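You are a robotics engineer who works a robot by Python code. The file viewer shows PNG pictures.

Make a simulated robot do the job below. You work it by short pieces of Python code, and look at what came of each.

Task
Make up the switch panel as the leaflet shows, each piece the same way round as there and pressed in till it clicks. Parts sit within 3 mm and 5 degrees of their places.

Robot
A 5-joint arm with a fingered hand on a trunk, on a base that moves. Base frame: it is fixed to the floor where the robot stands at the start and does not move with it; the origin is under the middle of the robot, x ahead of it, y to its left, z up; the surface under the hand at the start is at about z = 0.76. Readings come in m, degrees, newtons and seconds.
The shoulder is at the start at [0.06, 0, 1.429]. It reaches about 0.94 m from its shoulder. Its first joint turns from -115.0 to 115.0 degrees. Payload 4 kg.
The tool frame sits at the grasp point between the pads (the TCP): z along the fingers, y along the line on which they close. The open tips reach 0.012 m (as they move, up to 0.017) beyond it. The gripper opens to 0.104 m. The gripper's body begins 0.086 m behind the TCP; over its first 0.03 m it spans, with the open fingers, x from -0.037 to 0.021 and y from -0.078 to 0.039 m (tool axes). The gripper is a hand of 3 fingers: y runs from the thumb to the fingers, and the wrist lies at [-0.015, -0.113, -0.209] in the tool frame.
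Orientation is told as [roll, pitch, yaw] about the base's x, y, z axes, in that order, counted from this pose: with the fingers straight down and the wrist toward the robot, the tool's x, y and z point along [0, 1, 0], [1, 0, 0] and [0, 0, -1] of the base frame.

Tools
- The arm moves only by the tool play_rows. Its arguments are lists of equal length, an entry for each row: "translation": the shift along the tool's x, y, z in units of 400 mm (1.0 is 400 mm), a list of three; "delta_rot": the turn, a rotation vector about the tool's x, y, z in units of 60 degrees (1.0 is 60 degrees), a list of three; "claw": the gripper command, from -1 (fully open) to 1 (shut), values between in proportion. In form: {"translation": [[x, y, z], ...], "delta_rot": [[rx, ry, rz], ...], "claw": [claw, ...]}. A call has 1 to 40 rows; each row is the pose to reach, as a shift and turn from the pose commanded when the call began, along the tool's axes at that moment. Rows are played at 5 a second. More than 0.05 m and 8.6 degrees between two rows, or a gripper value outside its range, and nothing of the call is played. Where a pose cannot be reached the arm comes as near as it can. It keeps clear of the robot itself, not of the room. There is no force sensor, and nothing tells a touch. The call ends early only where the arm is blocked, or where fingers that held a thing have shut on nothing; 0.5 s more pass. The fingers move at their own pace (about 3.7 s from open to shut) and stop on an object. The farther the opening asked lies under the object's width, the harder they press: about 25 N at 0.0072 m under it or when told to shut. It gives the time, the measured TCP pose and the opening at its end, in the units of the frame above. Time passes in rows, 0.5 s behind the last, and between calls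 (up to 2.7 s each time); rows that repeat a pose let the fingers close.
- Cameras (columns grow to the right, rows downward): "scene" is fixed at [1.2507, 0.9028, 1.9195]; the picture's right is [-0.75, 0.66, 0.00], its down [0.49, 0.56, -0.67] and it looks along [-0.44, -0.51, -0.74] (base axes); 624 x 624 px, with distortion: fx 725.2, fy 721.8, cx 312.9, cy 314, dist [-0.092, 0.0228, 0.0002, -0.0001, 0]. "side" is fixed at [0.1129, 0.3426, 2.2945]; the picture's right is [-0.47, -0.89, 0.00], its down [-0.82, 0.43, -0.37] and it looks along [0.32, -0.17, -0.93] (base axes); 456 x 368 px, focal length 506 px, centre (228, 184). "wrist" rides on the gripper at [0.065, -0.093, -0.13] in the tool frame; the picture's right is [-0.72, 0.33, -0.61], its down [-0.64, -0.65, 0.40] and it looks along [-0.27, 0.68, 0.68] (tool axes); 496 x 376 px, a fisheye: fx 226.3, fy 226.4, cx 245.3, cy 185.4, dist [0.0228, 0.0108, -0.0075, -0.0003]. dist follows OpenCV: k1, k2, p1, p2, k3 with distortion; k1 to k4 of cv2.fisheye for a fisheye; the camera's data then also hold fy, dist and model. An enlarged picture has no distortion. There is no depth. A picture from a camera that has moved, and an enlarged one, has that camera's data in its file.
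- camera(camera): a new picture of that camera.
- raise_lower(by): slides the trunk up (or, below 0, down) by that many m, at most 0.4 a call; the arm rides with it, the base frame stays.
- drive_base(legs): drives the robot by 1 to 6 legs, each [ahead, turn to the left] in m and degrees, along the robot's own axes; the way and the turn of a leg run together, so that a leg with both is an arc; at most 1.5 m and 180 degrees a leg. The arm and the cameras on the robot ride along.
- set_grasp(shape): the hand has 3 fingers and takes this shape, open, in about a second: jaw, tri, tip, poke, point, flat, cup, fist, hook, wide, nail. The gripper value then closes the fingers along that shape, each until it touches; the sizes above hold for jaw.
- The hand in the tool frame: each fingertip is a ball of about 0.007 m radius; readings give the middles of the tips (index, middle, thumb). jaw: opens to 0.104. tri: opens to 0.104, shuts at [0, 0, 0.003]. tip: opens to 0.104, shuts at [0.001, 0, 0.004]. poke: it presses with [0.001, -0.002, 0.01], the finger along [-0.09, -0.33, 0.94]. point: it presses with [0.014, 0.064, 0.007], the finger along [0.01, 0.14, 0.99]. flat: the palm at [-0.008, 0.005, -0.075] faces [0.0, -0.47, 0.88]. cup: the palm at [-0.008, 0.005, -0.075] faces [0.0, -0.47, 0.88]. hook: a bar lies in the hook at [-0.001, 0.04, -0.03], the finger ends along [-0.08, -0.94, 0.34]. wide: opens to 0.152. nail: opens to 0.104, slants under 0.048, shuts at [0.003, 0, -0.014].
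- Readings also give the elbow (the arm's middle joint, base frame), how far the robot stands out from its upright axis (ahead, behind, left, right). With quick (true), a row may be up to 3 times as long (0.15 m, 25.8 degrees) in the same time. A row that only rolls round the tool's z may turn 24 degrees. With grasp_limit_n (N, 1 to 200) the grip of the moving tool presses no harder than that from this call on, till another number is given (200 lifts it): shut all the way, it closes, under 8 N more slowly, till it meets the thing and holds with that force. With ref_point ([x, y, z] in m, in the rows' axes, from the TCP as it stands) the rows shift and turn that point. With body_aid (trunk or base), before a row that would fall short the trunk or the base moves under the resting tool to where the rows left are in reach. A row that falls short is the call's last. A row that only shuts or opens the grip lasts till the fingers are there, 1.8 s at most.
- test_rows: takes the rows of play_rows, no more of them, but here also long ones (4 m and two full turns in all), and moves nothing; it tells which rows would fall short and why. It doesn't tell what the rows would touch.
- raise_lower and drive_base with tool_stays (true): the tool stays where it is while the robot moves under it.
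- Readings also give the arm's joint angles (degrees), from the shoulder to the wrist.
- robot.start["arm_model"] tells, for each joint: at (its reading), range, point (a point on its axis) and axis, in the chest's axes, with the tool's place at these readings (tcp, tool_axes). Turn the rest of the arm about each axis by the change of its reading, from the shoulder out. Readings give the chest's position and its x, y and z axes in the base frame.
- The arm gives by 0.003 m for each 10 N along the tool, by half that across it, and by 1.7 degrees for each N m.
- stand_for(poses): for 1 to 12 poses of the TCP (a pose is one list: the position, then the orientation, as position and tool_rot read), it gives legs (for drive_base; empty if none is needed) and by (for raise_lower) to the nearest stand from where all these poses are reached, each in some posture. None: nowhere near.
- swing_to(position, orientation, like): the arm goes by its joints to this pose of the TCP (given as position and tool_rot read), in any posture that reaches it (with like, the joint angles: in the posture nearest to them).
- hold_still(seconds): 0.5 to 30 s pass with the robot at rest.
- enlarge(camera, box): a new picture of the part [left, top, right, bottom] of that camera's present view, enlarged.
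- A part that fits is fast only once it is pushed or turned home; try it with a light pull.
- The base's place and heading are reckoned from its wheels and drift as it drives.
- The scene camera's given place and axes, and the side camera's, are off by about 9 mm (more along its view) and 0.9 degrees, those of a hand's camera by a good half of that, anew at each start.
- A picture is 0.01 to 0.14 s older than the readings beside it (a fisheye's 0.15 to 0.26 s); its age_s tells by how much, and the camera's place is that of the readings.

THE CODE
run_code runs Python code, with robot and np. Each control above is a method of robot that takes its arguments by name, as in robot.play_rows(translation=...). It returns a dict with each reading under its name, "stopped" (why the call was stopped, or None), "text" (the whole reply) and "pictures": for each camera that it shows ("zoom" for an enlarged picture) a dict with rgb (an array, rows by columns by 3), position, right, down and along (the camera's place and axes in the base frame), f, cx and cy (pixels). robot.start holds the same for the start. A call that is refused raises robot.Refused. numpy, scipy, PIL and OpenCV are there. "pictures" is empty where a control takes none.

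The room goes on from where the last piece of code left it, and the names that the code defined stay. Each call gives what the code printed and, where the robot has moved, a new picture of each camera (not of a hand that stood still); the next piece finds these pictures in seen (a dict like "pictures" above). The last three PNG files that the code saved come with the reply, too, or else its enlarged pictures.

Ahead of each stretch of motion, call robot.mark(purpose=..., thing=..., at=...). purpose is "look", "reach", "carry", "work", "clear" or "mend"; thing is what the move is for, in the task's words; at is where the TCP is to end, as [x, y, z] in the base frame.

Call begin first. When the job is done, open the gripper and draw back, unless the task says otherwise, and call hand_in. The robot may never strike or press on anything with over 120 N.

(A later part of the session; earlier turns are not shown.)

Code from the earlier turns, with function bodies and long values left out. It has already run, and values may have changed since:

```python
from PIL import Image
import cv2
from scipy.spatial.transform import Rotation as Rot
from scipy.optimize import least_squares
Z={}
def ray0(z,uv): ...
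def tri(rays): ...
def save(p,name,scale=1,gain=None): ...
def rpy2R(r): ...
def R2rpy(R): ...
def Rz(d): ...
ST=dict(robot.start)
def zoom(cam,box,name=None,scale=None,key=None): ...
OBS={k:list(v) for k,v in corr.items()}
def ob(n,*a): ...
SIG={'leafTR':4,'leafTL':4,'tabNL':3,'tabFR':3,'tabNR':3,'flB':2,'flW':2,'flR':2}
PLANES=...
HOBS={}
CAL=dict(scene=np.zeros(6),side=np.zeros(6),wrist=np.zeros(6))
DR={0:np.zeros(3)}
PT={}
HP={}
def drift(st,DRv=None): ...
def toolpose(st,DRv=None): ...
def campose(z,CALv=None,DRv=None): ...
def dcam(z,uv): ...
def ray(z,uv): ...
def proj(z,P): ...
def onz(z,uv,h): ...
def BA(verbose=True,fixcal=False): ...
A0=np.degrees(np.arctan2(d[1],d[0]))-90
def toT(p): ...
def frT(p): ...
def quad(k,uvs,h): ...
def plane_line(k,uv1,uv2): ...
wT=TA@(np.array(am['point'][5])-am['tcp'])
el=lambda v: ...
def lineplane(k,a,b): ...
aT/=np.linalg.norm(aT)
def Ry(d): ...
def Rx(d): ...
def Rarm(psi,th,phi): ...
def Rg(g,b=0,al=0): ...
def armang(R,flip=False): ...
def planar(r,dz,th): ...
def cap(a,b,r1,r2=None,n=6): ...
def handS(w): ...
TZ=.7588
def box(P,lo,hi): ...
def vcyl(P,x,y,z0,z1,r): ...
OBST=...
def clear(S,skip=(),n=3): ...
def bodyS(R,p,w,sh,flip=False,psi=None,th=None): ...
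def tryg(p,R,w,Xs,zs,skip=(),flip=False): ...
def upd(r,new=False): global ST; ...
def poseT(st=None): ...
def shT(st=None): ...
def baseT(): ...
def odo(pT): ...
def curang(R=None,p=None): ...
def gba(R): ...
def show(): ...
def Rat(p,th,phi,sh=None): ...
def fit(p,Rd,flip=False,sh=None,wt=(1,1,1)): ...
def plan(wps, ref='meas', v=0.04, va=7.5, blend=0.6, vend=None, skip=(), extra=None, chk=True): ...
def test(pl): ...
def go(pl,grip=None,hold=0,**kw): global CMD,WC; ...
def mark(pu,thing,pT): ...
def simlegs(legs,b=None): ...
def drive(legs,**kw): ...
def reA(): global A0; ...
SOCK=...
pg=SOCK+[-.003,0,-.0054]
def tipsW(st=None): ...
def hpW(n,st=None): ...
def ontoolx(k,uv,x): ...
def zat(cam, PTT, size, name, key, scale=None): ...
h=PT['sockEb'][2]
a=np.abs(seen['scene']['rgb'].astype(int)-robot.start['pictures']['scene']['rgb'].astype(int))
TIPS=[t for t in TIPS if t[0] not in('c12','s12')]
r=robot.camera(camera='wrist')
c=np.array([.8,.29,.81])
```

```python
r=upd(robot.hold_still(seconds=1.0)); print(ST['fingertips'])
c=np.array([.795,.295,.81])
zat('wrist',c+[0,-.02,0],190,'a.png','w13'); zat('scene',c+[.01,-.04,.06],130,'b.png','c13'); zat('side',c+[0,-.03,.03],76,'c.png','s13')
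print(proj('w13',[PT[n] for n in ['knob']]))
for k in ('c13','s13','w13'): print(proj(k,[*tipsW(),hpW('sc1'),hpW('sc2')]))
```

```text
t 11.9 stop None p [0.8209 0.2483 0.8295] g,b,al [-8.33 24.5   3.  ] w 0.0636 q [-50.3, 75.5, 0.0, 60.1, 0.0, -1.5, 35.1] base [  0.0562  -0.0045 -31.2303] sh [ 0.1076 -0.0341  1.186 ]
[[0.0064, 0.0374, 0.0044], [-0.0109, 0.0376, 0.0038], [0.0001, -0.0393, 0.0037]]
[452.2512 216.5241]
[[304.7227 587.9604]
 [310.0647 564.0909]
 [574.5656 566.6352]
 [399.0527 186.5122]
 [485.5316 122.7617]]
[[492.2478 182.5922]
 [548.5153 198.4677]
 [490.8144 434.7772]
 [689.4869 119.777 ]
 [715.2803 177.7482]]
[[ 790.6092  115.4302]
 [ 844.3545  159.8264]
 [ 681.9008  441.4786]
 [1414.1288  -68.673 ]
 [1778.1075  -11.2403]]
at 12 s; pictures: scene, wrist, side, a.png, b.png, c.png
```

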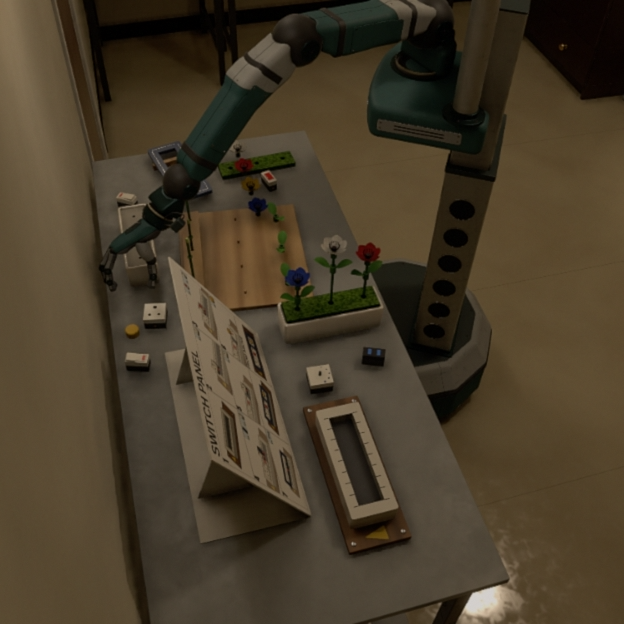

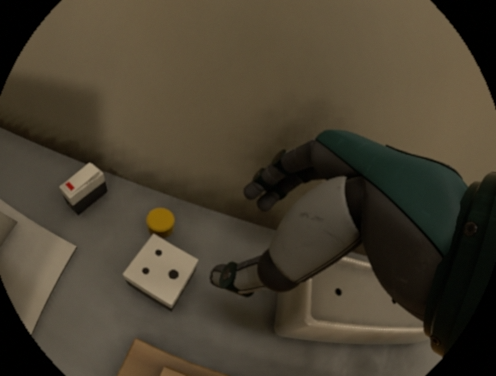

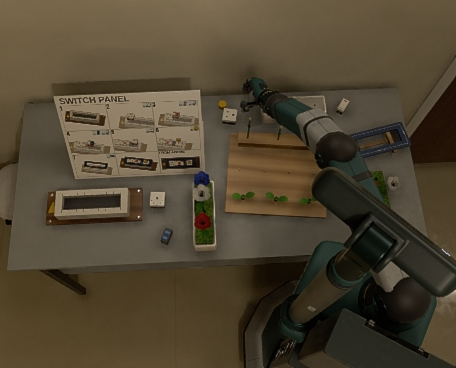

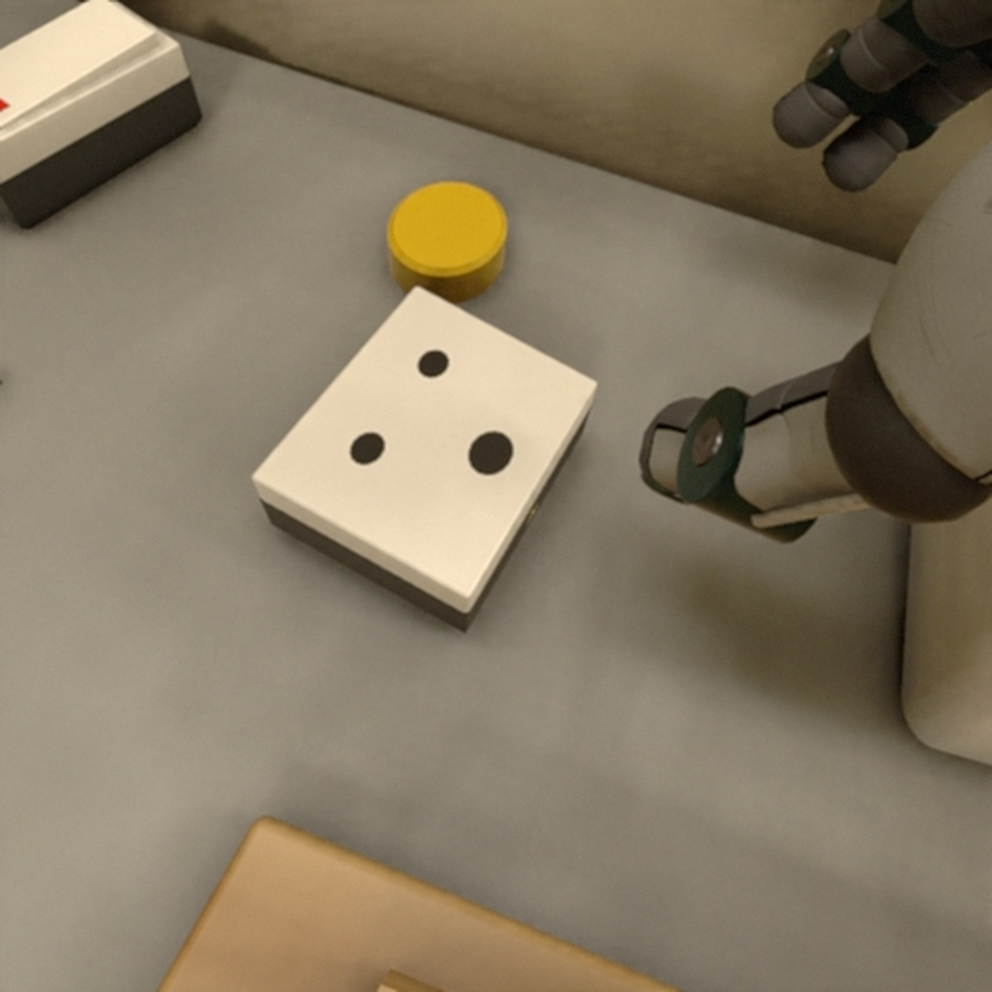

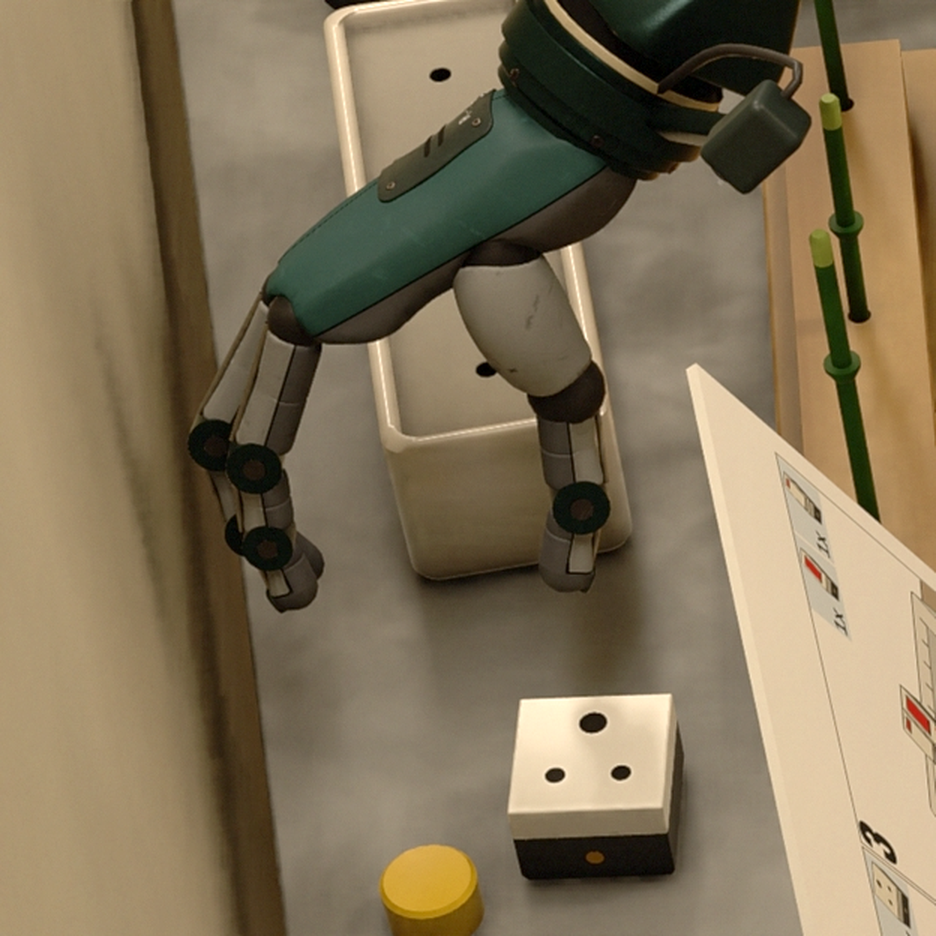

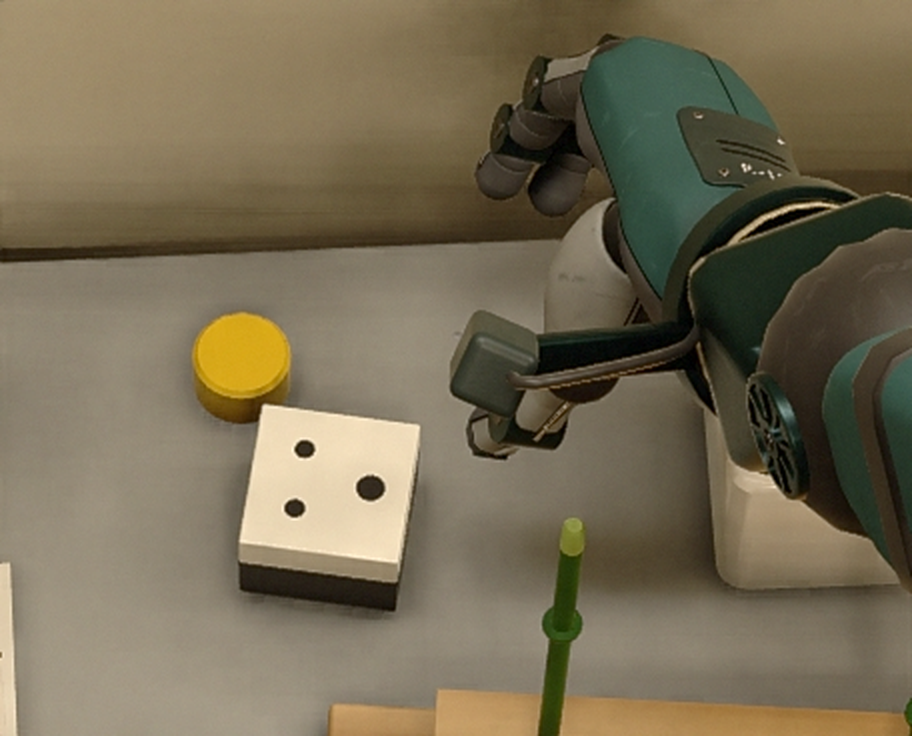

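```python
NZ={}
def rv(v): return cv2.Rodrigues(np.radians(np.array(v,float)))[0]
def Rz(d):
    c,s=np.cos(np.radians(d)),np.sin(np.radians(d)); return np.array([[c,-s,0],[s,c,0],[0,0,1]])
def corrT(st,DRv=None,NZv=None):
    Rd,td=drift(st,DRv); n=(NZ if NZv is None else NZv).get(st['time_s'])
    if n is None: return Rd,td
    p=Rd@np.array(st['position'])+td; Rn=rv(n[3:]); return Rn@Rd,Rn@(td-p)+p+n[:3]
def toolpose(st,DRv=None,NZv=None):
    if '_R' not in st: st['_R']=rpy2R(st['tool_rot'])
    Rd,td=corrT(st,DRv,NZv); return Rd@st['_R'],Rd@np.array(st['position'])+td
def campose(z,CALv=None,DRv=None,NZv=None):
    c=(CALv or CAL)[z['cam']]
    if z['cam']=='wrist':
        Rt,pt=toolpose(z['st'],DRv,NZv); R=Rt@WM[0]; p=pt+Rt@WM[1]
    else: R=np.array([z['right'],z['down'],z['along']]).T; p=np.array(z['position'])
    return R@rv(c[3:6]),p+R@c[:3]
L=[]
for k in ('w1','w10','w11','w12','w13'):
    z=Z[k]; R=rpy2R(z['st']['tool_rot']); L.append((R.T@np.array([z['right'],z['down'],z['along']]).T,R.T@(z['position']-np.array(z['st']['position'])))); print(L[-1][1],L[-1][0][:,2])
WM=(Rot.from_matrix([l[0] for l in L]).mean().as_matrix(),np.mean([l[1] for l in L],0))
from scipy.sparse import lil_matrix
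def BA(verbose=True):
    names=[n for n in OBS if len(OBS[n])>=2]; hn=[n for n in HOBS]
    for n in names:
        if n not in PT: PT[n]=tri([ray(k,uv) for k,uv in OBS[n]])[0]
    keys=sorted(set(k for n in names for k,_ in OBS[n])|set(t[0] for t in TIPS)|set(k for n in hn for k,_ in HOBS[n])); ki={k:i for i,k in enumerate(keys)}
    mk=set(k for k in keys if Z[k]['cam']=='wrist')|set(t[0] for t in TIPS)|set(k for n in hn for k,_ in HOBS[n])
    sts=sorted(set(Z[k]['st']['stand'] for k in mk)-{0}); ts=sorted(set(Z[k]['st']['time_s'] for k in mk)); cams=['scene','side','wrist']
    x0=np.concatenate([CAL[c] for c in cams]+[DR[s] for s in sts]+[NZ.get(t,np.zeros(6)) for t in ts]+[PT[n] for n in names]+[HP[n] for n in hn])
    oi=[(ki[k],j,dcam(Z[k],uv),SIG.get(n,1)*max(1.5/(Z[k]['f']*Z[k]['scale']),0.0015 if Z[k]['cam']=='wrist' else 0),n,k) for j,n in enumerate(names) for k,uv in OBS[n]]
    oK=np.array([o[0] for o in oi]);oJ=np.array([o[1] for o in oi]);oD=np.array([o[2] for o in oi]);oS=np.array([o[3] for o in oi])
    def unpack(x):
        C={c:x[6*i:6*i+6] for i,c in enumerate(cams)}; D={0:np.zeros(3)}; N={}; o=18
        for s in sts: D[s]=x[o:o+3]; o+=3
        for t in ts: N[t]=x[o:o+6]; o+=6
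        P=x[o:o+3*len(names)].reshape(-1,3); o+=3*len(names); H=x[o:].reshape(-1,3)
        return C,D,N,P,H
    def res(x,rep=False):
        C,D,N,P,H=unpack(x); cp=[campose(Z[k],C,D,N) for k in keys]; RR=np.array([c[0] for c in cp]); pp=np.array([c[1] for c in cp]); tp={k:toolpose(Z[k]['st'],D,N) for k in mk}
        q=np.einsum('ni,nij->nj',P[oJ]-pp[oK],RR[oK]); L=np.linalg.norm(q,axis=1)[:,None]; e=q/L-oD; r=[(e/oS[:,None]).ravel()]
        if rep:
            m=np.linalg.norm(e,axis=1)
            print('rms mm %.2f'%(np.sqrt(np.mean((m*L[:,0])**2))*1000),['%s %s %.1f'%(oi[i][4],oi[i][5],m[i]*L[i,0]*1000) for i in np.argsort(-m/oS)[:5]])
        te=[]
        for k,i,uv,s in TIPS:
            R,p=tp[k]; w=p+R@np.array(Z[k]['st']['fingertips'][i]); Rc,pc=cp[ki[k]]; q=(w-pc)@Rc; e=q-np.linalg.norm(q)*dcam(Z[k],uv); r.append(e/s); te.append((np.linalg.norm(e)*1000,k,i))
        for j,n in enumerate(hn):
            for k,uv in HOBS[n]:
                R,p=tp[k]; w=p+R@H[j]; Rc,pc=cp[ki[k]]; q=(w-pc)@Rc; e=q-np.linalg.norm(q)*dcam(Z[k],uv); r.append(e/.0004); te.append((np.linalg.norm(e)*1000,k,n))
        if rep: print('hand',['%.1f %s %s'%t for t in sorted(te,key=lambda t:-t[0])[:7]])
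        for g in PLANES:
            zz=np.array([P[names.index(n)][2] for n in g if n in names]); r.append((zz-zz.mean())/.0004)
        r.append([(P[names.index('tabNR')][2]-.76)/.004])
        for c in cams:
            s=np.array([.006,.006,.009,.6,.6,.6])*(.55 if c=='wrist' else 1); r.append(C[c]/s)
        for s in sts: r.append(D[s]/np.array([.1,.1,6]))
        for t in ts: r.append(N[t]/np.array([.001]*3+[.15]*3))
        return np.concatenate(r)
    s=least_squares(res,x0,x_scale='jac',loss='soft_l1',f_scale=2,max_nfev=15)
    C,D,N,P,H=unpack(s.x); CAL.update(C); DR.update(D); NZ.update(N); PT.update(dict(zip(names,P))); HP.update(dict(zip(hn,H))); reA()
    if verbose: res(s.x,True); print(CAL,A0)
HOBS['sc1']+=[('c13',(391,186)),('s13',(699,116))]; HOBS['sc2']+=[('c13',(476,122)),('s13',(724,173))]
TIPS+=[('s13',0,(500,177),.0008),('s13',1,(554,192),.0008),('c13',0,(293,586),.0008),('c13',2,(566,565),.0008)]
ob('knob','w13',(447,224)); ob('sockEb','w13',(491,453),'c13',(593,722),'s13',(370,488)); ob('sock1b','w13',(433,363),'c13',(555,775),'s13',(304,449)); ob('sock2b','w13',(367,448),'c13',(621,772),'s13',(295,508))
BA(); print(DR,NZ,HP,[(n,toT(PT[n])) for n in ['slotFL','slotNR','sockEb','leafTR','tabNR','stem1','stem2','stem3','knob']]); show()
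h=PT['sockEb'][2]
q1=quad('s13',[(263,404),(421,425),(399,566),(239,543)],h);q2=quad('c13',[(508,812),(520,699),(672,694),(665,807)],h);q3=quad('w13',[(418,285),(597,382),(471,599),(252,477)],h)
```

```text
[ 0.066  -0.093  -0.1297] [-0.269   0.6846  0.6775]
[ 0.0652 -0.0927 -0.1311] [-0.2703  0.6845  0.6771]
[ 0.0652 -0.0924 -0.1314] [-0.2671  0.6844  0.6785]
[ 0.0639 -0.0921 -0.1309] [-0.2711  0.683   0.6782]
[ 0.064  -0.0921 -0.1309] [-0.271   0.6831  0.6782]
rms mm 0.60 ['boardNR w2 0.8', 'slotFR w1 1.1', 'lamp2 w2 0.7', 'swA3 w11 0.7', 'stem2 s7 0.9']
hand ['1.6 c10 2', '1.1 s11 2', '1.0 c7 1', '0.8 c11 2', '0.7 s13 0', '0.6 w4 0', '0.6 c7 2']
{'scene': array([-0.0042, -0.0082,  0.0039, -1.1344,  0.3078, -1.4648]), 'side': array([ 0.0019,  0.0071,  0.0056, -0.1449,  0.3075, -0.0889]), 'wrist': array([-0.0046,  0.0004,  0.003 , -0.357 ,  0.3213, -0.0087])} -24.750374147315995
{0: array([0., 0., 0.]), 1: array([ 0.0013, -0.0012,  0.5821])} {0.0: array([ 0.0002,  0.0002,  0.0009,  0.0508, -0.1073,  0.0166]), 3.1: array([ 0.    , -0.0001,  0.    , -0.0984, -0.0384, -0.079 ]), 7.2: array([-0.0002,  0.0011, -0.0003,  0.0114,  0.2734,  0.0821]), 10.9: array([ 0., -0., -0.,  0.,  0.,  0.]), 11.9: array([ 0.0002, -0.0009, -0.0005,  0.0481,  0.0351, -0.0241])} {'sc1': array([ 0.0036, -0.0002, -0.1151]), 'sc2': array([ 0.0035, -0.0255, -0.133 ]), 'led': array([ 0.0742, -0.0951, -0.1358])} [('slotFL', array([0.5167, 0.8326, 0.8095])), ('slotNR', array([0.4716, 0.6523, 0.8097])), ('sockEb', array([0.7863, 0.2868, 0.7916])), ('leafTR', array([0.741 , 0.3896, 1.0242])), ('tabNR', array([ 0.3052, -0.2971,  0.7589])), ('stem1', array([0.6976, 0.2423, 0.9263])), ('stem2', array([0.6829, 0.1453, 0.8911])), ('stem3', array([0.6764, 0.0427, 0.9618])), ('knob', array([0.8407, 0.3205, 0.7754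]))]
t 11.9 stop None p [0.824  0.2456 0.829 ] g,b,al [-8.49 24.52  2.94] w 0.0636 q [-50.3, 75.5, 0.0, 60.1, 0.0, -1.5, 35.1] base [  0.058   -0.0045 -31.3675] sh [ 0.1093 -0.0343  1.186 ]
s13 c [0.788  0.298  0.7916] e1 0.045 -101.8 e2 0.0449 168.7
c13 c [0.7883 0.2984 0.7916] e1 0.0441 -100.9 e2 0.0447 168.1
w13 c [0.7885 0.2977 0.7916] e1 0.0444 -101.5 e2 0.0444 169.0
at 12 s; pictures: none, as the robot has not moved
```

```python
SOCK=np.array([.7883,.298,.7916])
OBST['stem1']=lambda P:vcyl(P,.6976,.2423,TZ,.9295,.004); OBST['stem2']=lambda P:vcyl(P,.6829,.1453,TZ,.894,.004); OBST['stem3']=lambda P:vcyl(P,.6764,.0427,TZ,.965,.004)
OBST['socket']=lambda P:vcyl(P,.7883,.298,TZ,.791,.028); OBST['knob']=lambda P:vcyl(P,.8407,.3205,TZ,.7755,.014)
from scipy.optimize import brentq
def bfor(p,g,al,flip=False,sh=None):
    sh=shT() if sh is None else sh
    def f(b):
        R=Rg(g,b,al); psi=armang(R,flip)[0]; W=p+R@wT-sh; return (np.degrees(np.arctan2(W[1],W[0]))-psi+180)%360-180
    return brentq(f,-70,70)
for al in (3,0,-3,-6,-9,-12,-15):
    p=SOCK+[0,0,-.006]; b=bfor(p,-11.4,al); R=Rg(-11.4,b,al); tp=np.array([[.0064,.029,.0044],[-.0109,.029,.0038],[0,-.03,.0037]])@R.T
    p[2]=SOCK[2]-.004-tp[:,2].max(); S,_=bodyS(R,p,.06,shT()); d=OBST['stem1'](S[:,:3])-S[:,3]
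    print(al,round(b,1),tp[:,2]+p[2]-SOCK[2],*tryg(p,R,.06,.1093,1.186,('socket','table')),d.argmin(),len(handS(.06)))
def overlay(k,name,circ=None,lines=(),pts=()):
    z=Z[k]; im=np.array(save(z,None,z['scale'])).copy(); R,p=campose(z)
    I=lambda uv:tuple(int(round(c*16)) for c in uv)
    if circ is not None:
        for s in circ:
            w=frT(s[:3]); cv2.circle(im,I(proj(z,w)),int(16*s[3]*z['f']*z['scale']/((w-p)@R[:,2])),(0,255,0),1,cv2.LINE_AA,4)
    for l in lines:
        uv=proj(z,frT(np.array(l)))
        for a,b in zip(uv[:-1],uv[1:]): cv2.line(im,I(a),I(b),(255,0,255),1,cv2.LINE_AA,4)
    for q in pts: cv2.circle(im,I(proj(z,frT(q))),32,(255,0,0),-1,cv2.LINE_AA,4)
    Image.fromarray(im).save(name)
R,p=poseT(); S,_=bodyS(R,p,.0636,shT())
zat('scene',p+R@wT*.7,150,None,'t'); overlay('t','a.png',S); zat('side',p+R@wT*.9,110,None,'t'); overlay('t','b.png',S)
```

```text
3 33.6 [-0.004 -0.013 -0.01 ] psi 23.4 th 50.7 phi 45.5 r 0.582 shY -0.034 [ 80.  64. -14.] [(-19, 'stem1'), (12, 'knob'), (18, 'rack')] 43 57
0 31.5 [-0.004  -0.0125 -0.0068] psi 23.4 th 47.1 phi 45.6 r 0.592 shY -0.034 [79. 62. -8.] [(-21, 'stem1'), (12, 'knob'), (22, 'rack')] 44 57
-3 29.4 [-0.0046 -0.0125 -0.004 ] psi 23.4 th 43.4 phi 45.5 r 0.603 shY -0.034 [80. 59. -2.] [(-20, 'stem1'), (11, 'knob'), (24, 'rack')] 45 57
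-6 27.1 [-0.0079 -0.0152 -0.004 ] psi 23.4 th 39.7 phi 45.2 r 0.616 shY -0.034 [80. 55.  5.] [(-21, 'stem1'), (9, 'knob'), (26, 'board')] 45 57
-9 24.7 [-0.0112 -0.0178 -0.004 ] psi 23.4 th 35.8 phi 44.9 r 0.629 shY -0.034 [82. 50. 12.] [(-16, 'stem1'), (8, 'knob'), (26, 'board')] 45 57
-12 22.2 [-0.0145 -0.0204 -0.004 ] psi 23.4 th 32.0 phi 44.3 r 0.643 shY -0.034 [84. 44. 20.] [(-8, 'stem1'), (7, 'knob'), (26, 'board')] 45 57
-15 19.7 [-0.0178 -0.0229 -0.004 ] psi 23.4 th 28.1 phi 43.7 r 0.658 shY -0.034 [88. 35. 29.] [(2, 'stem1'), (7, 'knob'), (27, 'board')] 45 57
at 12 s; pictures: a.png, b.png
```

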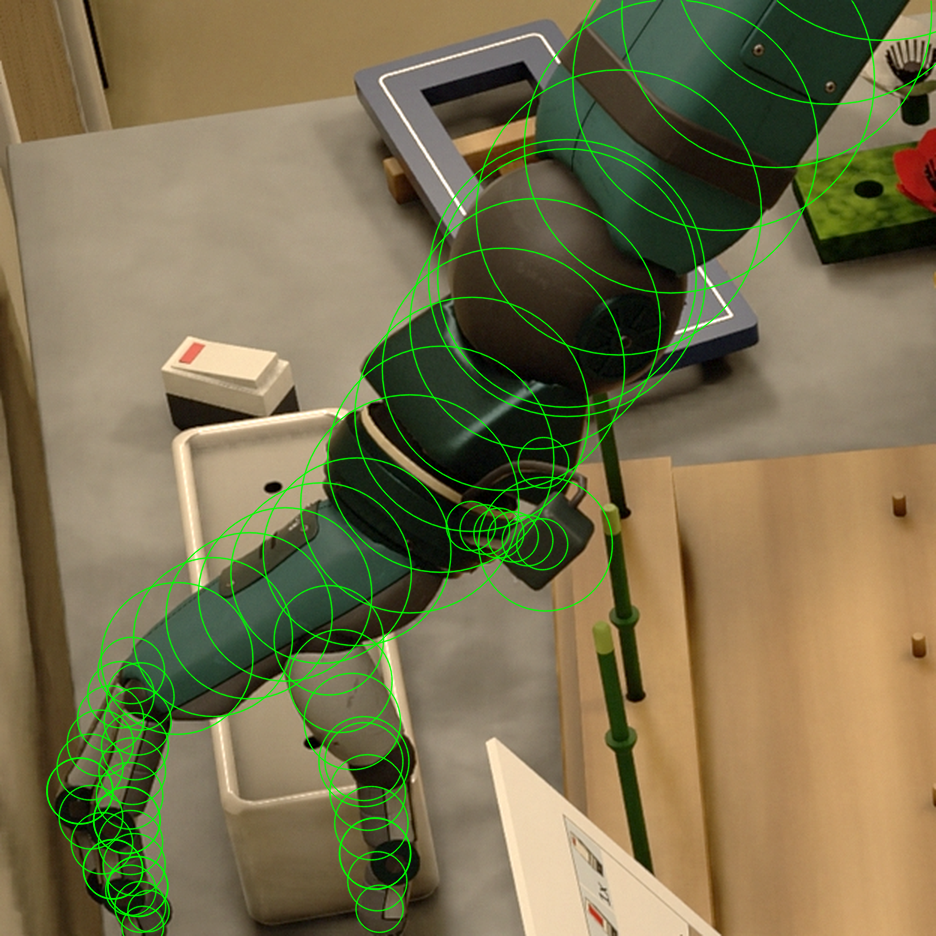

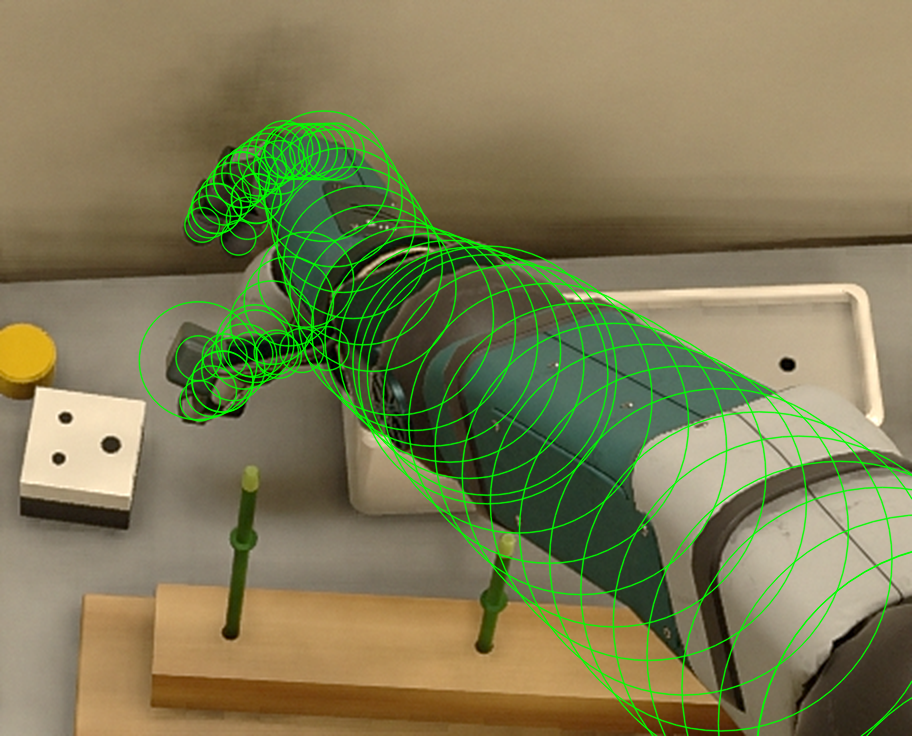

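```python
def scan(c,g,als,bs,w=.06,Xs=.11,zs=1.186,skip=(),top=.004):
    for al in als:
        for b in bs:
            p=np.array(c,float); R=Rg(g,b,al); tp=np.array([[.0064,.029,.0044],[-.0109,.029,.0038],[0,-.03,.0037]])@R.T
            p[2]=c[2]-top-tp[:,2].max(); print(al,b,np.round((tp[:,2]+p[2]-c[2])*1000),*tryg(p,R,w,Xs,zs,skip))
scan(SOCK,-11.4,(0,-5),(-15,-10,-5,0,5,10,15,20,40,50,60),skip=('socket','table'))
```

```text
0 -15 [-9. -4. -7.] psi -30.4 th 39.5 phi -24.0 r 0.666 shY 0.696 [93. 26. 22.] [(-3, 'leaflet'), (10, 'knob'), (25, 'board')]
0 -10 [-8. -4. -6.] psi -24.4 th 38.1 phi -16.3 r 0.627 shY 0.600 [80. 53.  9.] [(-9, 'leaflet'), (11, 'knob'), (25, 'board')]
0 -5 [-6. -4. -5.] psi -18.0 th 37.3 phi -8.3 r 0.597 shY 0.508 [74. 65.  4.] [(-13, 'leaflet'), (11, 'knob'), (25, 'board')]
0 0 [-5. -4. -4.] psi -11.4 th 37.0 phi -0.0 r 0.575 shY 0.419 [71. 72. -0.] [(-17, 'leaflet'), (12, 'knob'), (18, 'stem1')]
0 5 [-4. -5. -4.] psi -4.8 th 37.3 phi 8.3 r 0.562 shY 0.335 [70. 76. -3.] [(-5, 'leaflet'), (5, 'stem1'), (12, 'knob')]
0 10 [-4. -6. -4.] psi 1.6 th 38.1 phi 16.3 r 0.557 shY 0.255 [69. 77. -5.] [(-8, 'stem1'), (8, 'leaflet'), (12, 'knob')]
0 15 [-4. -8. -5.] psi 7.6 th 39.5 phi 24.0 r 0.558 shY 0.180 [70. 76. -6.] [(-20, 'stem1'), (12, 'knob'), (22, 'leaflet')]
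0 20 [-4. -9. -6.] psi 13.0 th 41.4 phi 31.2 r 0.565 shY 0.109 [72. 74. -7.] [(-30, 'stem1'), (12, 'knob'), (25, 'board')]
0 40 [ -4. -15.  -8.] psi 29.1 th 52.3 phi 54.3 r 0.616 shY -0.122 [87. 48. -8.] [(-7, 'stem1'), (8, 'stem2'), (12, 'knob')]
0 50 [ -4. -17.  -8.] psi 34.1 th 59.1 phi 63.2 r 0.644 shY -0.207 None [(-14, 'stem2'), (2, 'stem1'), (11, 'pot')]
0 60 [ -4. -19.  -9.] psi 37.6 th 66.5 phi 70.8 r 0.668 shY -0.272 None [(-24, 'stem2'), (-7, 'pot'), (-2, 'rack')]
-5 -15 [-11.  -6.  -4.] psi -32.6 th 34.8 phi -26.8 r 0.704 shY 0.735 None [(-2, 'leaflet'), (9, 'knob'), (25, 'board')]
-5 -10 [-11.  -7.  -4.] psi -26.0 th 33.3 phi -18.4 r 0.656 shY 0.626 [86. 38. 23.] [(-1, 'leaflet'), (9, 'knob'), (25, 'board')]
-5 -5 [-10.  -8.  -4.] psi -18.9 th 32.3 phi -9.3 r 0.619 shY 0.520 [77. 57. 13.] [(-6, 'leaflet'), (9, 'knob'), (25, 'board')]
-5 0 [-10.  -9.  -4.] psi -11.4 th 32.0 phi -0.0 r 0.594 shY 0.419 [73. 67.  9.] [(-9, 'leaflet'), (9, 'knob'), (22, 'stem1')]
-5 5 [ -9. -10.  -4.] psi -3.9 th 32.3 phi 9.3 r 0.580 shY 0.324 [71. 71.  5.] [(-1, 'leaflet'), (9, 'knob'), (10, 'stem1')]
-5 10 [ -9. -11.  -4.] psi 3.2 th 33.3 phi 18.4 r 0.576 shY 0.234 [71. 72.  4.] [(-1, 'stem1'), (9, 'knob'), (11, 'leaflet')]
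-5 15 [ -8. -12.  -4.] psi 9.8 th 34.8 phi 26.8 r 0.579 shY 0.151 [72. 71.  3.] [(-13, 'stem1'), (9, 'knob'), (24, 'leaflet')]
-5 20 [ -8. -13.  -4.] psi 15.7 th 36.9 phi 34.6 r 0.589 shY 0.074 [74. 67.  2.] [(-22, 'stem1'), (9, 'knob'), (26, 'board')]
-5 40 [ -6. -16.  -4.] psi 31.8 th 48.6 phi 58.7 r 0.649 shY -0.168 [96. 28.  7.] [(-7, 'stem1'), (10, 'knob'), (10, 'stem2')]
-5 50 [ -5. -18.  -4.] psi 36.4 th 55.7 phi 67.5 r 0.676 shY -0.250 None [(-18, 'stem2'), (-6, 'stem1'), (11, 'knob')]
-5 60 [ -4. -19.  -4.] psi 39.4 th 63.2 phi 75.1 r 0.696 shY -0.308 None [(-30, 'stem2'), (-6, 'pot'), (0, 'stem1')]
at 12 s; pictures: none, as the robot has not moved
```

```python
for al in (-15,-17,-19):
  for off in (-.008,0,.008,.012):
    p=SOCK+Rz(-11.4)@[0,off,-.012]; b=bfor(p,-11.4,al); R=Rg(-11.4,b,al); tp=np.array([[.0064,.030,.0044],[-.0109,.030,.0038],[0,-.031,.0037]])@R.T
    p[2]=SOCK[2]-.0035-tp[:,2].max(); W=p+R@wT
    print(al,off,round(b,1),np.round((tp[:,2]+p[2]-SOCK[2])*1000),*tryg(p,R,.058,.1093,1.186,('socket',)),W-[.6976,.2423,.9263])
```

```text
-15 -0.008 19.3 [-18. -23.  -3.] psi 22.9 th 27.9 phi 43.0 r 0.654 shY -0.034 [86. 38. 27.] [(1, 'table'), (2, 'stem1'), (15, 'knob')] [ 0.014  -0.022   0.0726]
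-15 0 19.7 [-18. -23.  -3.] psi 23.4 th 28.1 phi 43.7 r 0.658 shY -0.034 [88. 35. 29.] [(1, 'table'), (2, 'stem1'), (8, 'knob')] [ 0.0152 -0.0155  0.072 ]
-15 0.008 20.1 [-18. -23.  -3.] psi 23.9 th 28.3 phi 44.3 r 0.661 shY -0.034 [89. 32. 30.] [(1, 'knob'), (1, 'table'), (3, 'stem1')] [ 0.0164 -0.0089  0.0714]
-15 0.012 20.3 [-18. -23.  -3.] psi 24.1 th 28.4 phi 44.6 r 0.663 shY -0.034 [90. 30. 31.] [(-3, 'knob'), (1, 'table'), (3, 'stem1')] [ 0.017  -0.0056  0.0711]
-17 -0.008 17.6 [-20. -25.  -3.] psi 22.9 th 25.3 phi 42.5 r 0.664 shY -0.034 [90. 31. 34.] [(-1, 'table'), (9, 'stem1'), (15, 'knob')] [ 0.0233 -0.018   0.0758]
-17 0 17.9 [-20. -25.  -3.] psi 23.4 th 25.5 phi 43.1 r 0.668 shY -0.034 [92. 26. 36.] [(-1, 'table'), (7, 'knob'), (9, 'stem1')] [ 0.0245 -0.0113  0.0753]
-17 0.008 18.3 [-20. -25.  -3.] psi 23.9 th 25.7 phi 43.8 r 0.672 shY -0.034 [95. 20. 39.] [(-1, 'table'), (0, 'knob'), (10, 'stem1')] [ 0.0257 -0.0046  0.0748]
-17 0.012 18.5 [-20. -25.  -3.] psi 24.1 th 25.8 phi 44.1 r 0.673 shY -0.034 None [(-3, 'knob'), (-1, 'table'), (11, 'stem1')] [ 0.0263 -0.0013  0.0746]
-19 -0.008 15.8 [-22. -26.  -3.] psi 22.9 th 22.7 phi 41.9 r 0.674 shY -0.034 None [(-3, 'table'), (14, 'knob'), (16, 'stem1')] [ 0.0327 -0.0138  0.0785]
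-19 0 16.2 [-22. -26.  -3.] psi 23.4 th 22.9 phi 42.5 r 0.678 shY -0.034 None [(-3, 'table'), (7, 'knob'), (17, 'stem1')] [ 0.034  -0.0071  0.0781]
-19 0.008 16.5 [-22. -26.  -3.] psi 23.9 th 23.1 phi 43.2 r 0.682 shY -0.034 None [(-3, 'table'), (0, 'knob'), (18, 'stem1')] [ 0.0352 -0.0003  0.0778]
-19 0.012 16.6 [-22. -26.  -3.] psi 24.1 th 23.2 phi 43.5 r 0.684 shY -0.034 None [(-4, 'knob'), (-3, 'table'), (19, 'stem1')] [0.0358 0.0031 0.0776]
at 12 s; pictures: none, as the robot has not moved
```

```python
def wristframe(R,p):
    psi,th,phi=curang(R,p); a=R@aT; l=Rz(psi)[:,1]; return p+R@wT,np.array([a,l,np.cross(a,l)]).T
def boxlines(c,Rm,lo,hi):
    V=lambda i,j,k:c+Rm@[(lo,hi)[i][0],(lo,hi)[j][1],(lo,hi)[k][2]]
    return [[V(0,0,k),V(1,0,k),V(1,1,k),V(0,1,k),V(0,0,k)] for k in (0,1)]+[[V(i,j,0),V(i,j,1)] for i in (0,1) for j in (0,1)]
def ring(c,Rm,s,r): return [c+Rm@[s,r*np.cos(t),r*np.sin(t)] for t in np.linspace(0,2*np.pi,40)]
R,p=poseT(); W,F=wristframe(R,p)
def wl(W,F): return boxlines(W,F,[.03,-.027,-.036],[.066,.027,.036])+[ring(W,F,.072,.034),ring(W,F,.085,.034),ring(W,F,.095,.028)]
zat('scene',W+F[:,0]*.05,104,None,'t'); overlay('t','a.png',lines=wl(W,F)); zat('side',W+F[:,0]*.05,76,None,'t'); overlay('t','b.png',lines=wl(W,F))
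st=Z['c10']['st']; R1,p1=poseT(st); psi=armang(R1)[0]; a=R1@aT; l=Rz(psi)[:,1]; overlay('c10','c.png',lines=wl(p1+R1@wT,np.array([a,l,np.cross(a,l)]).T))
```

```text
at 12 s; pictures: a.png, b.png, c.png
```

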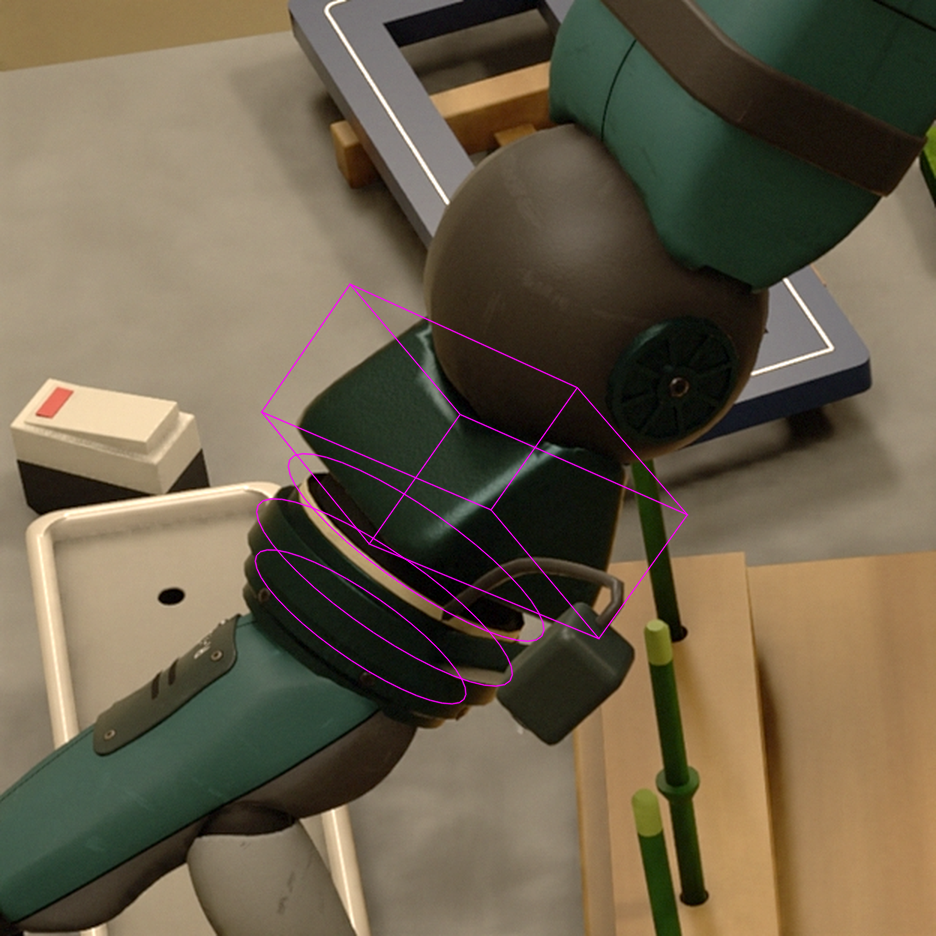

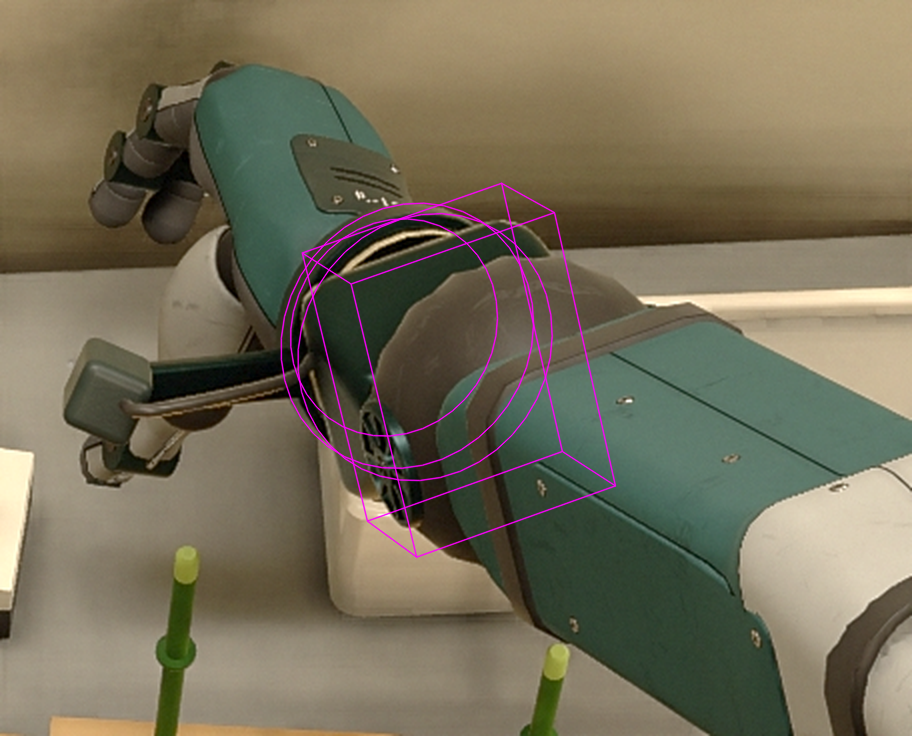

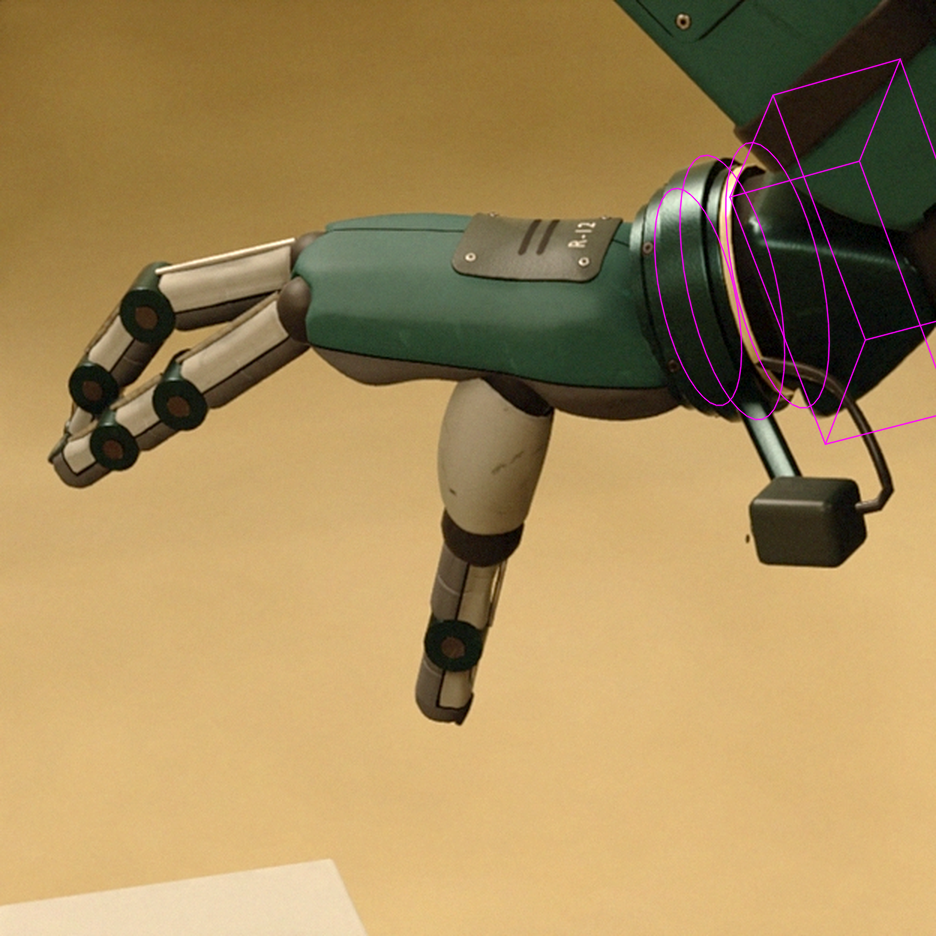

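```python
def fromcam(s,z):
    Rc=Rot.from_matrix(np.array([z['right'],z['down'],z['along']]).T).as_matrix(); R=Rc@WM[0].T
    s.setdefault('read',s['position']); s['_R']=R; s['position']=np.array(z['position'])-R@WM[1]
for k in ('w1','w10','w11','w12','w13'): fromcam(Z[k]['st'],Z[k])
BA(); print(NZ,DR)
def upd(r,new=False):
    global ST
    s={k:v for k,v in r.items() if k!='pictures'}; s['stand']=ST['stand']
    fromcam(s,r['pictures'].get('wrist') or robot.camera(camera='wrist')['pictures']['wrist'])
    if new:
        Rd,td=drift(ST); c=np.array([*s['robot x, y, heading'][:2],0]); n=max(DR)+1
        DR[n]=np.r_[(Rd@c+td-c)[:2],DR[ST['stand']][2]]; s['stand']=n
    elif ST['time_s'] in NZ: NZ[s['time_s']]=NZ[ST['time_s']].copy()
    ST=s; show(); return r
h=PT['sockEb'][2]
q1=quad('s13',[(263,404),(421,425),(399,566),(239,543)],h);q2=quad('c13',[(508,812),(520,699),(672,694),(665,807)],h);q3=quad('w13',[(418,285),(597,382),(471,599),(252,477)],h)
SOCK=(q1+q2+q3).mean(0)/3
def obox(c,g,hx,hy,z0=TZ): 
    c=np.array(c); return lambda P:box((P-[c[0],c[1],0])@Rz(g),[-hx,-hy,z0],[hx,hy,c[2]])
OBST['socket']=obox(SOCK,-11.4,.0223,.0223)
def grasp(c,g,al,off=0,top=.004,flip=False,half=.029,b=None):
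    # TCP so that the tips sit evenly about the part, highest tip 'top' below its top
    p=np.array(c,float)
    for _ in range(3):
        bb=bfor(p,g,al,flip) if b is None else b; R=Rg(g,bb,al); tp=np.array([[.0064,half,.0045],[-.0109,half,.004],[0,-half-.0017,.004]])@R.T
        m=((tp[0]+tp[1])/2+tp[2])/2; f=(tp[0]+tp[1])/2; u=Rz(g)[:,0]; v=Rz(g)[:,1]
        p=np.array(c)-u*(m@u)+v*(off-f@v); p[2]=c[2]-top-tp[:,2].max()
    th,phi,e=fit(p,R,flip); print('b %.1f th %.1f phi %.1f'%(bb,th,phi),e,'tips',np.round(((tp+p-c)@Rz(g))*1000,1).tolist()); return p,th,phi
pg,th,phi=grasp(SOCK,-11.4,-16,off=-.004,top=.0035)
pl=plan([[*(pg+[.002,0,.036]),th,phi,.062],[*(pg+[0,0,.012]),th,phi,.062]],v=.02,va=5); test(pl)
```

```text
rms mm 0.60 ['boardNR w2 0.8', 'slotFR w1 1.1', 'lamp2 w2 0.7', 'swA3 w11 0.7', 'stem2 s7 0.9']
hand ['1.6 c10 2', '1.1 s11 2', '1.1 c7 1', '0.8 c11 2', '0.6 c7 2', '0.6 s13 0', '0.6 w4 0']
{'scene': array([-0.0035, -0.0074,  0.0029, -1.1339,  0.3034, -1.4574]), 'side': array([ 0.0007,  0.0076,  0.0052, -0.1376,  0.3073, -0.087 ]), 'wrist': array([-0.0048,  0.0002,  0.003 , -0.4025,  0.3706,  0.0262])} -24.75375261326134
{0.0: array([ 0.0002,  0.0001,  0.0018,  0.1347, -0.0928,  0.011 ]), 3.1: array([-0.0001, -0.0002, -0.0002, -0.0664, -0.0132, -0.0503]), 7.2: array([-0.0006,  0.0005, -0.001 , -0.0859,  0.3536,  0.0509]), 10.9: array([ 0., -0.,  0.,  0., -0.,  0.]), 11.9: array([ 0.0006, -0.0003, -0.0001,  0.0538,  0.0025, -0.032 ])} {0: array([0., 0., 0.]), 1: array([ 0.0014, -0.0004,  0.6201])}
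s13 c [0.7877 0.2992 0.7916] e1 0.045 -101.8 e2 0.0449 168.7
c13 c [0.788  0.2996 0.7916] e1 0.0442 -100.9 e2 0.0448 168.1
w13 c [0.7883 0.2989 0.7916] e1 0.0444 -101.5 e2 0.0444 168.9
b 18.6 th 26.7 phi 43.1 [-0.0014 -0.0006 -0.0008] tips [[29.3, 4.3, -18.4], [27.9, -12.3, -23.3], [-28.6, -1.9, -3.5]]
7 rows; clearance [((7, 6), 'socket'), ((10, 6), 'knob'), ((12, 6), 'table'), ((16, 5), 'stem1')]
every row is in reach
fingertips at the last pose, as now bent (base frame): [[0.871, -0.088, 0.783], [0.861, -0.1, 0.778], [0.808, -0.048, 0.803]]
at 12 s; pictures: scene, wrist, side
```

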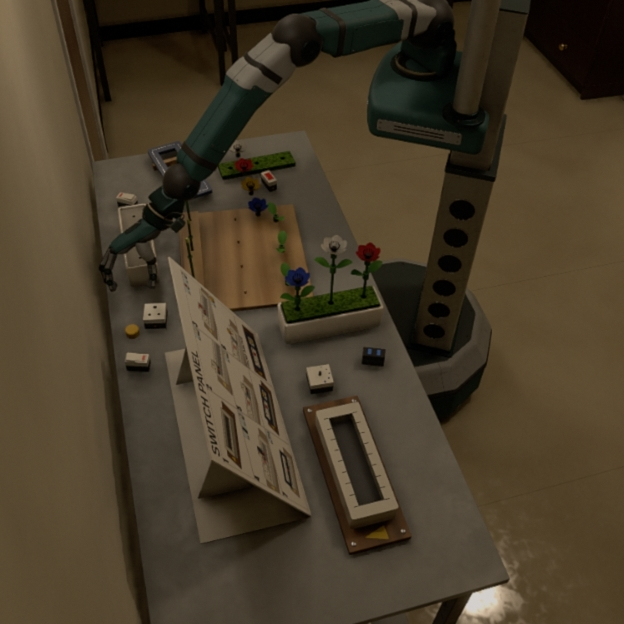

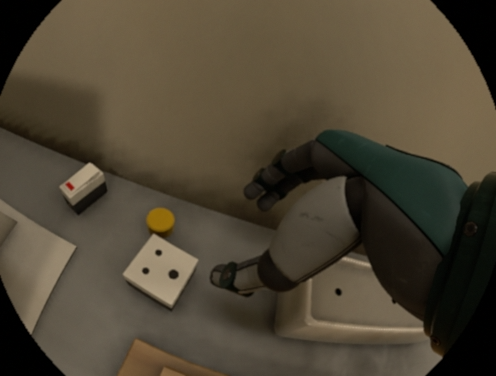

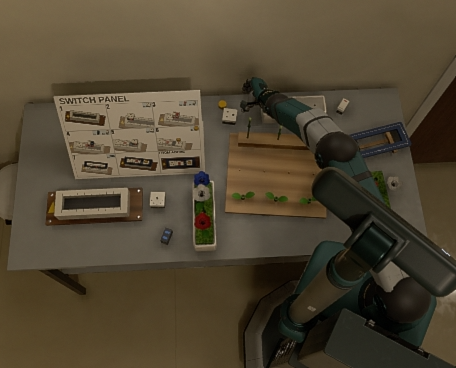

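```python
def fromcam(s,z):
    Rc=Rot.from_matrix(np.array([z['right'],z['down'],z['along']]).T).as_matrix(); R=Rc@WM[0].T
    s.setdefault('read',s['position']); s['camp']=np.array(z['position'])-R@WM[1]
    s['_R']=Rot.from_matrix([R,rpy2R(s['tool_rot'])]).mean().as_matrix(); s['position']=(s['camp']+np.array(s['read']))/2
for k in ('w1','w10','w11','w12','w13'): fromcam(Z[k]['st'],Z[k])
BA(); print(NZ)
pl=plan([[*(pg+[.002,0,.036]),th,phi,.062],[*(pg+[0,0,.012]),th,phi,.062]],v=.015,va=4)
mark('reach','socket module',pg); r=go(pl)
def tipsT(): return toT(tipsW())
def look3(c,tag,sw=150,sc=104,ss=76,lines=()):
    T=np.c_[tipsT(),[.007]*3]
    for cam,s,n in (('wrist',sw,'a.png'),('scene',sc,'b.png'),('side',ss,'c.png')):
        if not s: continue
        k=dict(wrist='w',scene='c',side='s')[cam]+tag; zat(cam,c,s,None,k); overlay(k,n,T,lines)
R,p=poseT(); look3(p+[-.03,-.02,.04],'14',170,130,76)
```

```text
rms mm 0.60 ['boardNR w2 0.8', 'slotFR w1 1.1', 'lamp2 w2 0.7', 'swA3 w11 0.7', 'stem2 s7 0.9']
hand ['1.6 c10 2', '1.1 s11 2', '1.0 c7 1', '0.8 c11 2', '0.7 s13 0', '0.6 w4 0', '0.6 c7 2']
{'scene': array([-0.0039, -0.0078,  0.0034, -1.1344,  0.3056, -1.4605]), 'side': array([ 0.0013,  0.0074,  0.0054, -0.1407,  0.307 , -0.0876]), 'wrist': array([-0.0047,  0.0003,  0.003 , -0.3798,  0.346 ,  0.0091])} -24.75242551575957
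{0.0: array([ 0.0002,  0.0002,  0.0013,  0.0923, -0.1007,  0.0138]), 3.1: array([-0.    , -0.0001, -0.0001, -0.0825, -0.0257, -0.0645]), 7.2: array([-0.0004,  0.0008, -0.0007, -0.037 ,  0.313 ,  0.0666]), 10.9: array([ 0., -0.,  0.,  0.,  0., -0.]), 11.9: array([ 0.0004, -0.0006, -0.0003,  0.0511,  0.0187, -0.0279])}
9 rows; clearance [((7, 8), 'socket'), ((10, 8), 'knob'), ((12, 8), 'table'), ((15, 7), 'stem1')]
t 14.2 stop None p [0.79   0.2943 0.7957] g,b,al [-11.37  18.44 -16.18] w 0.0636 q [-54.4, 87.5, 0.0, 33.4, 0.0, 32.7, 42.8] base [  0.0579  -0.0041 -31.3469] sh [ 0.1092 -0.0339  1.186 ]
err mm [ 0.6 -1.4  0.5] deg [-0.12  0.21  0.04]
at 14 s; pictures: scene, wrist, side, a.png, b.png, c.png
```

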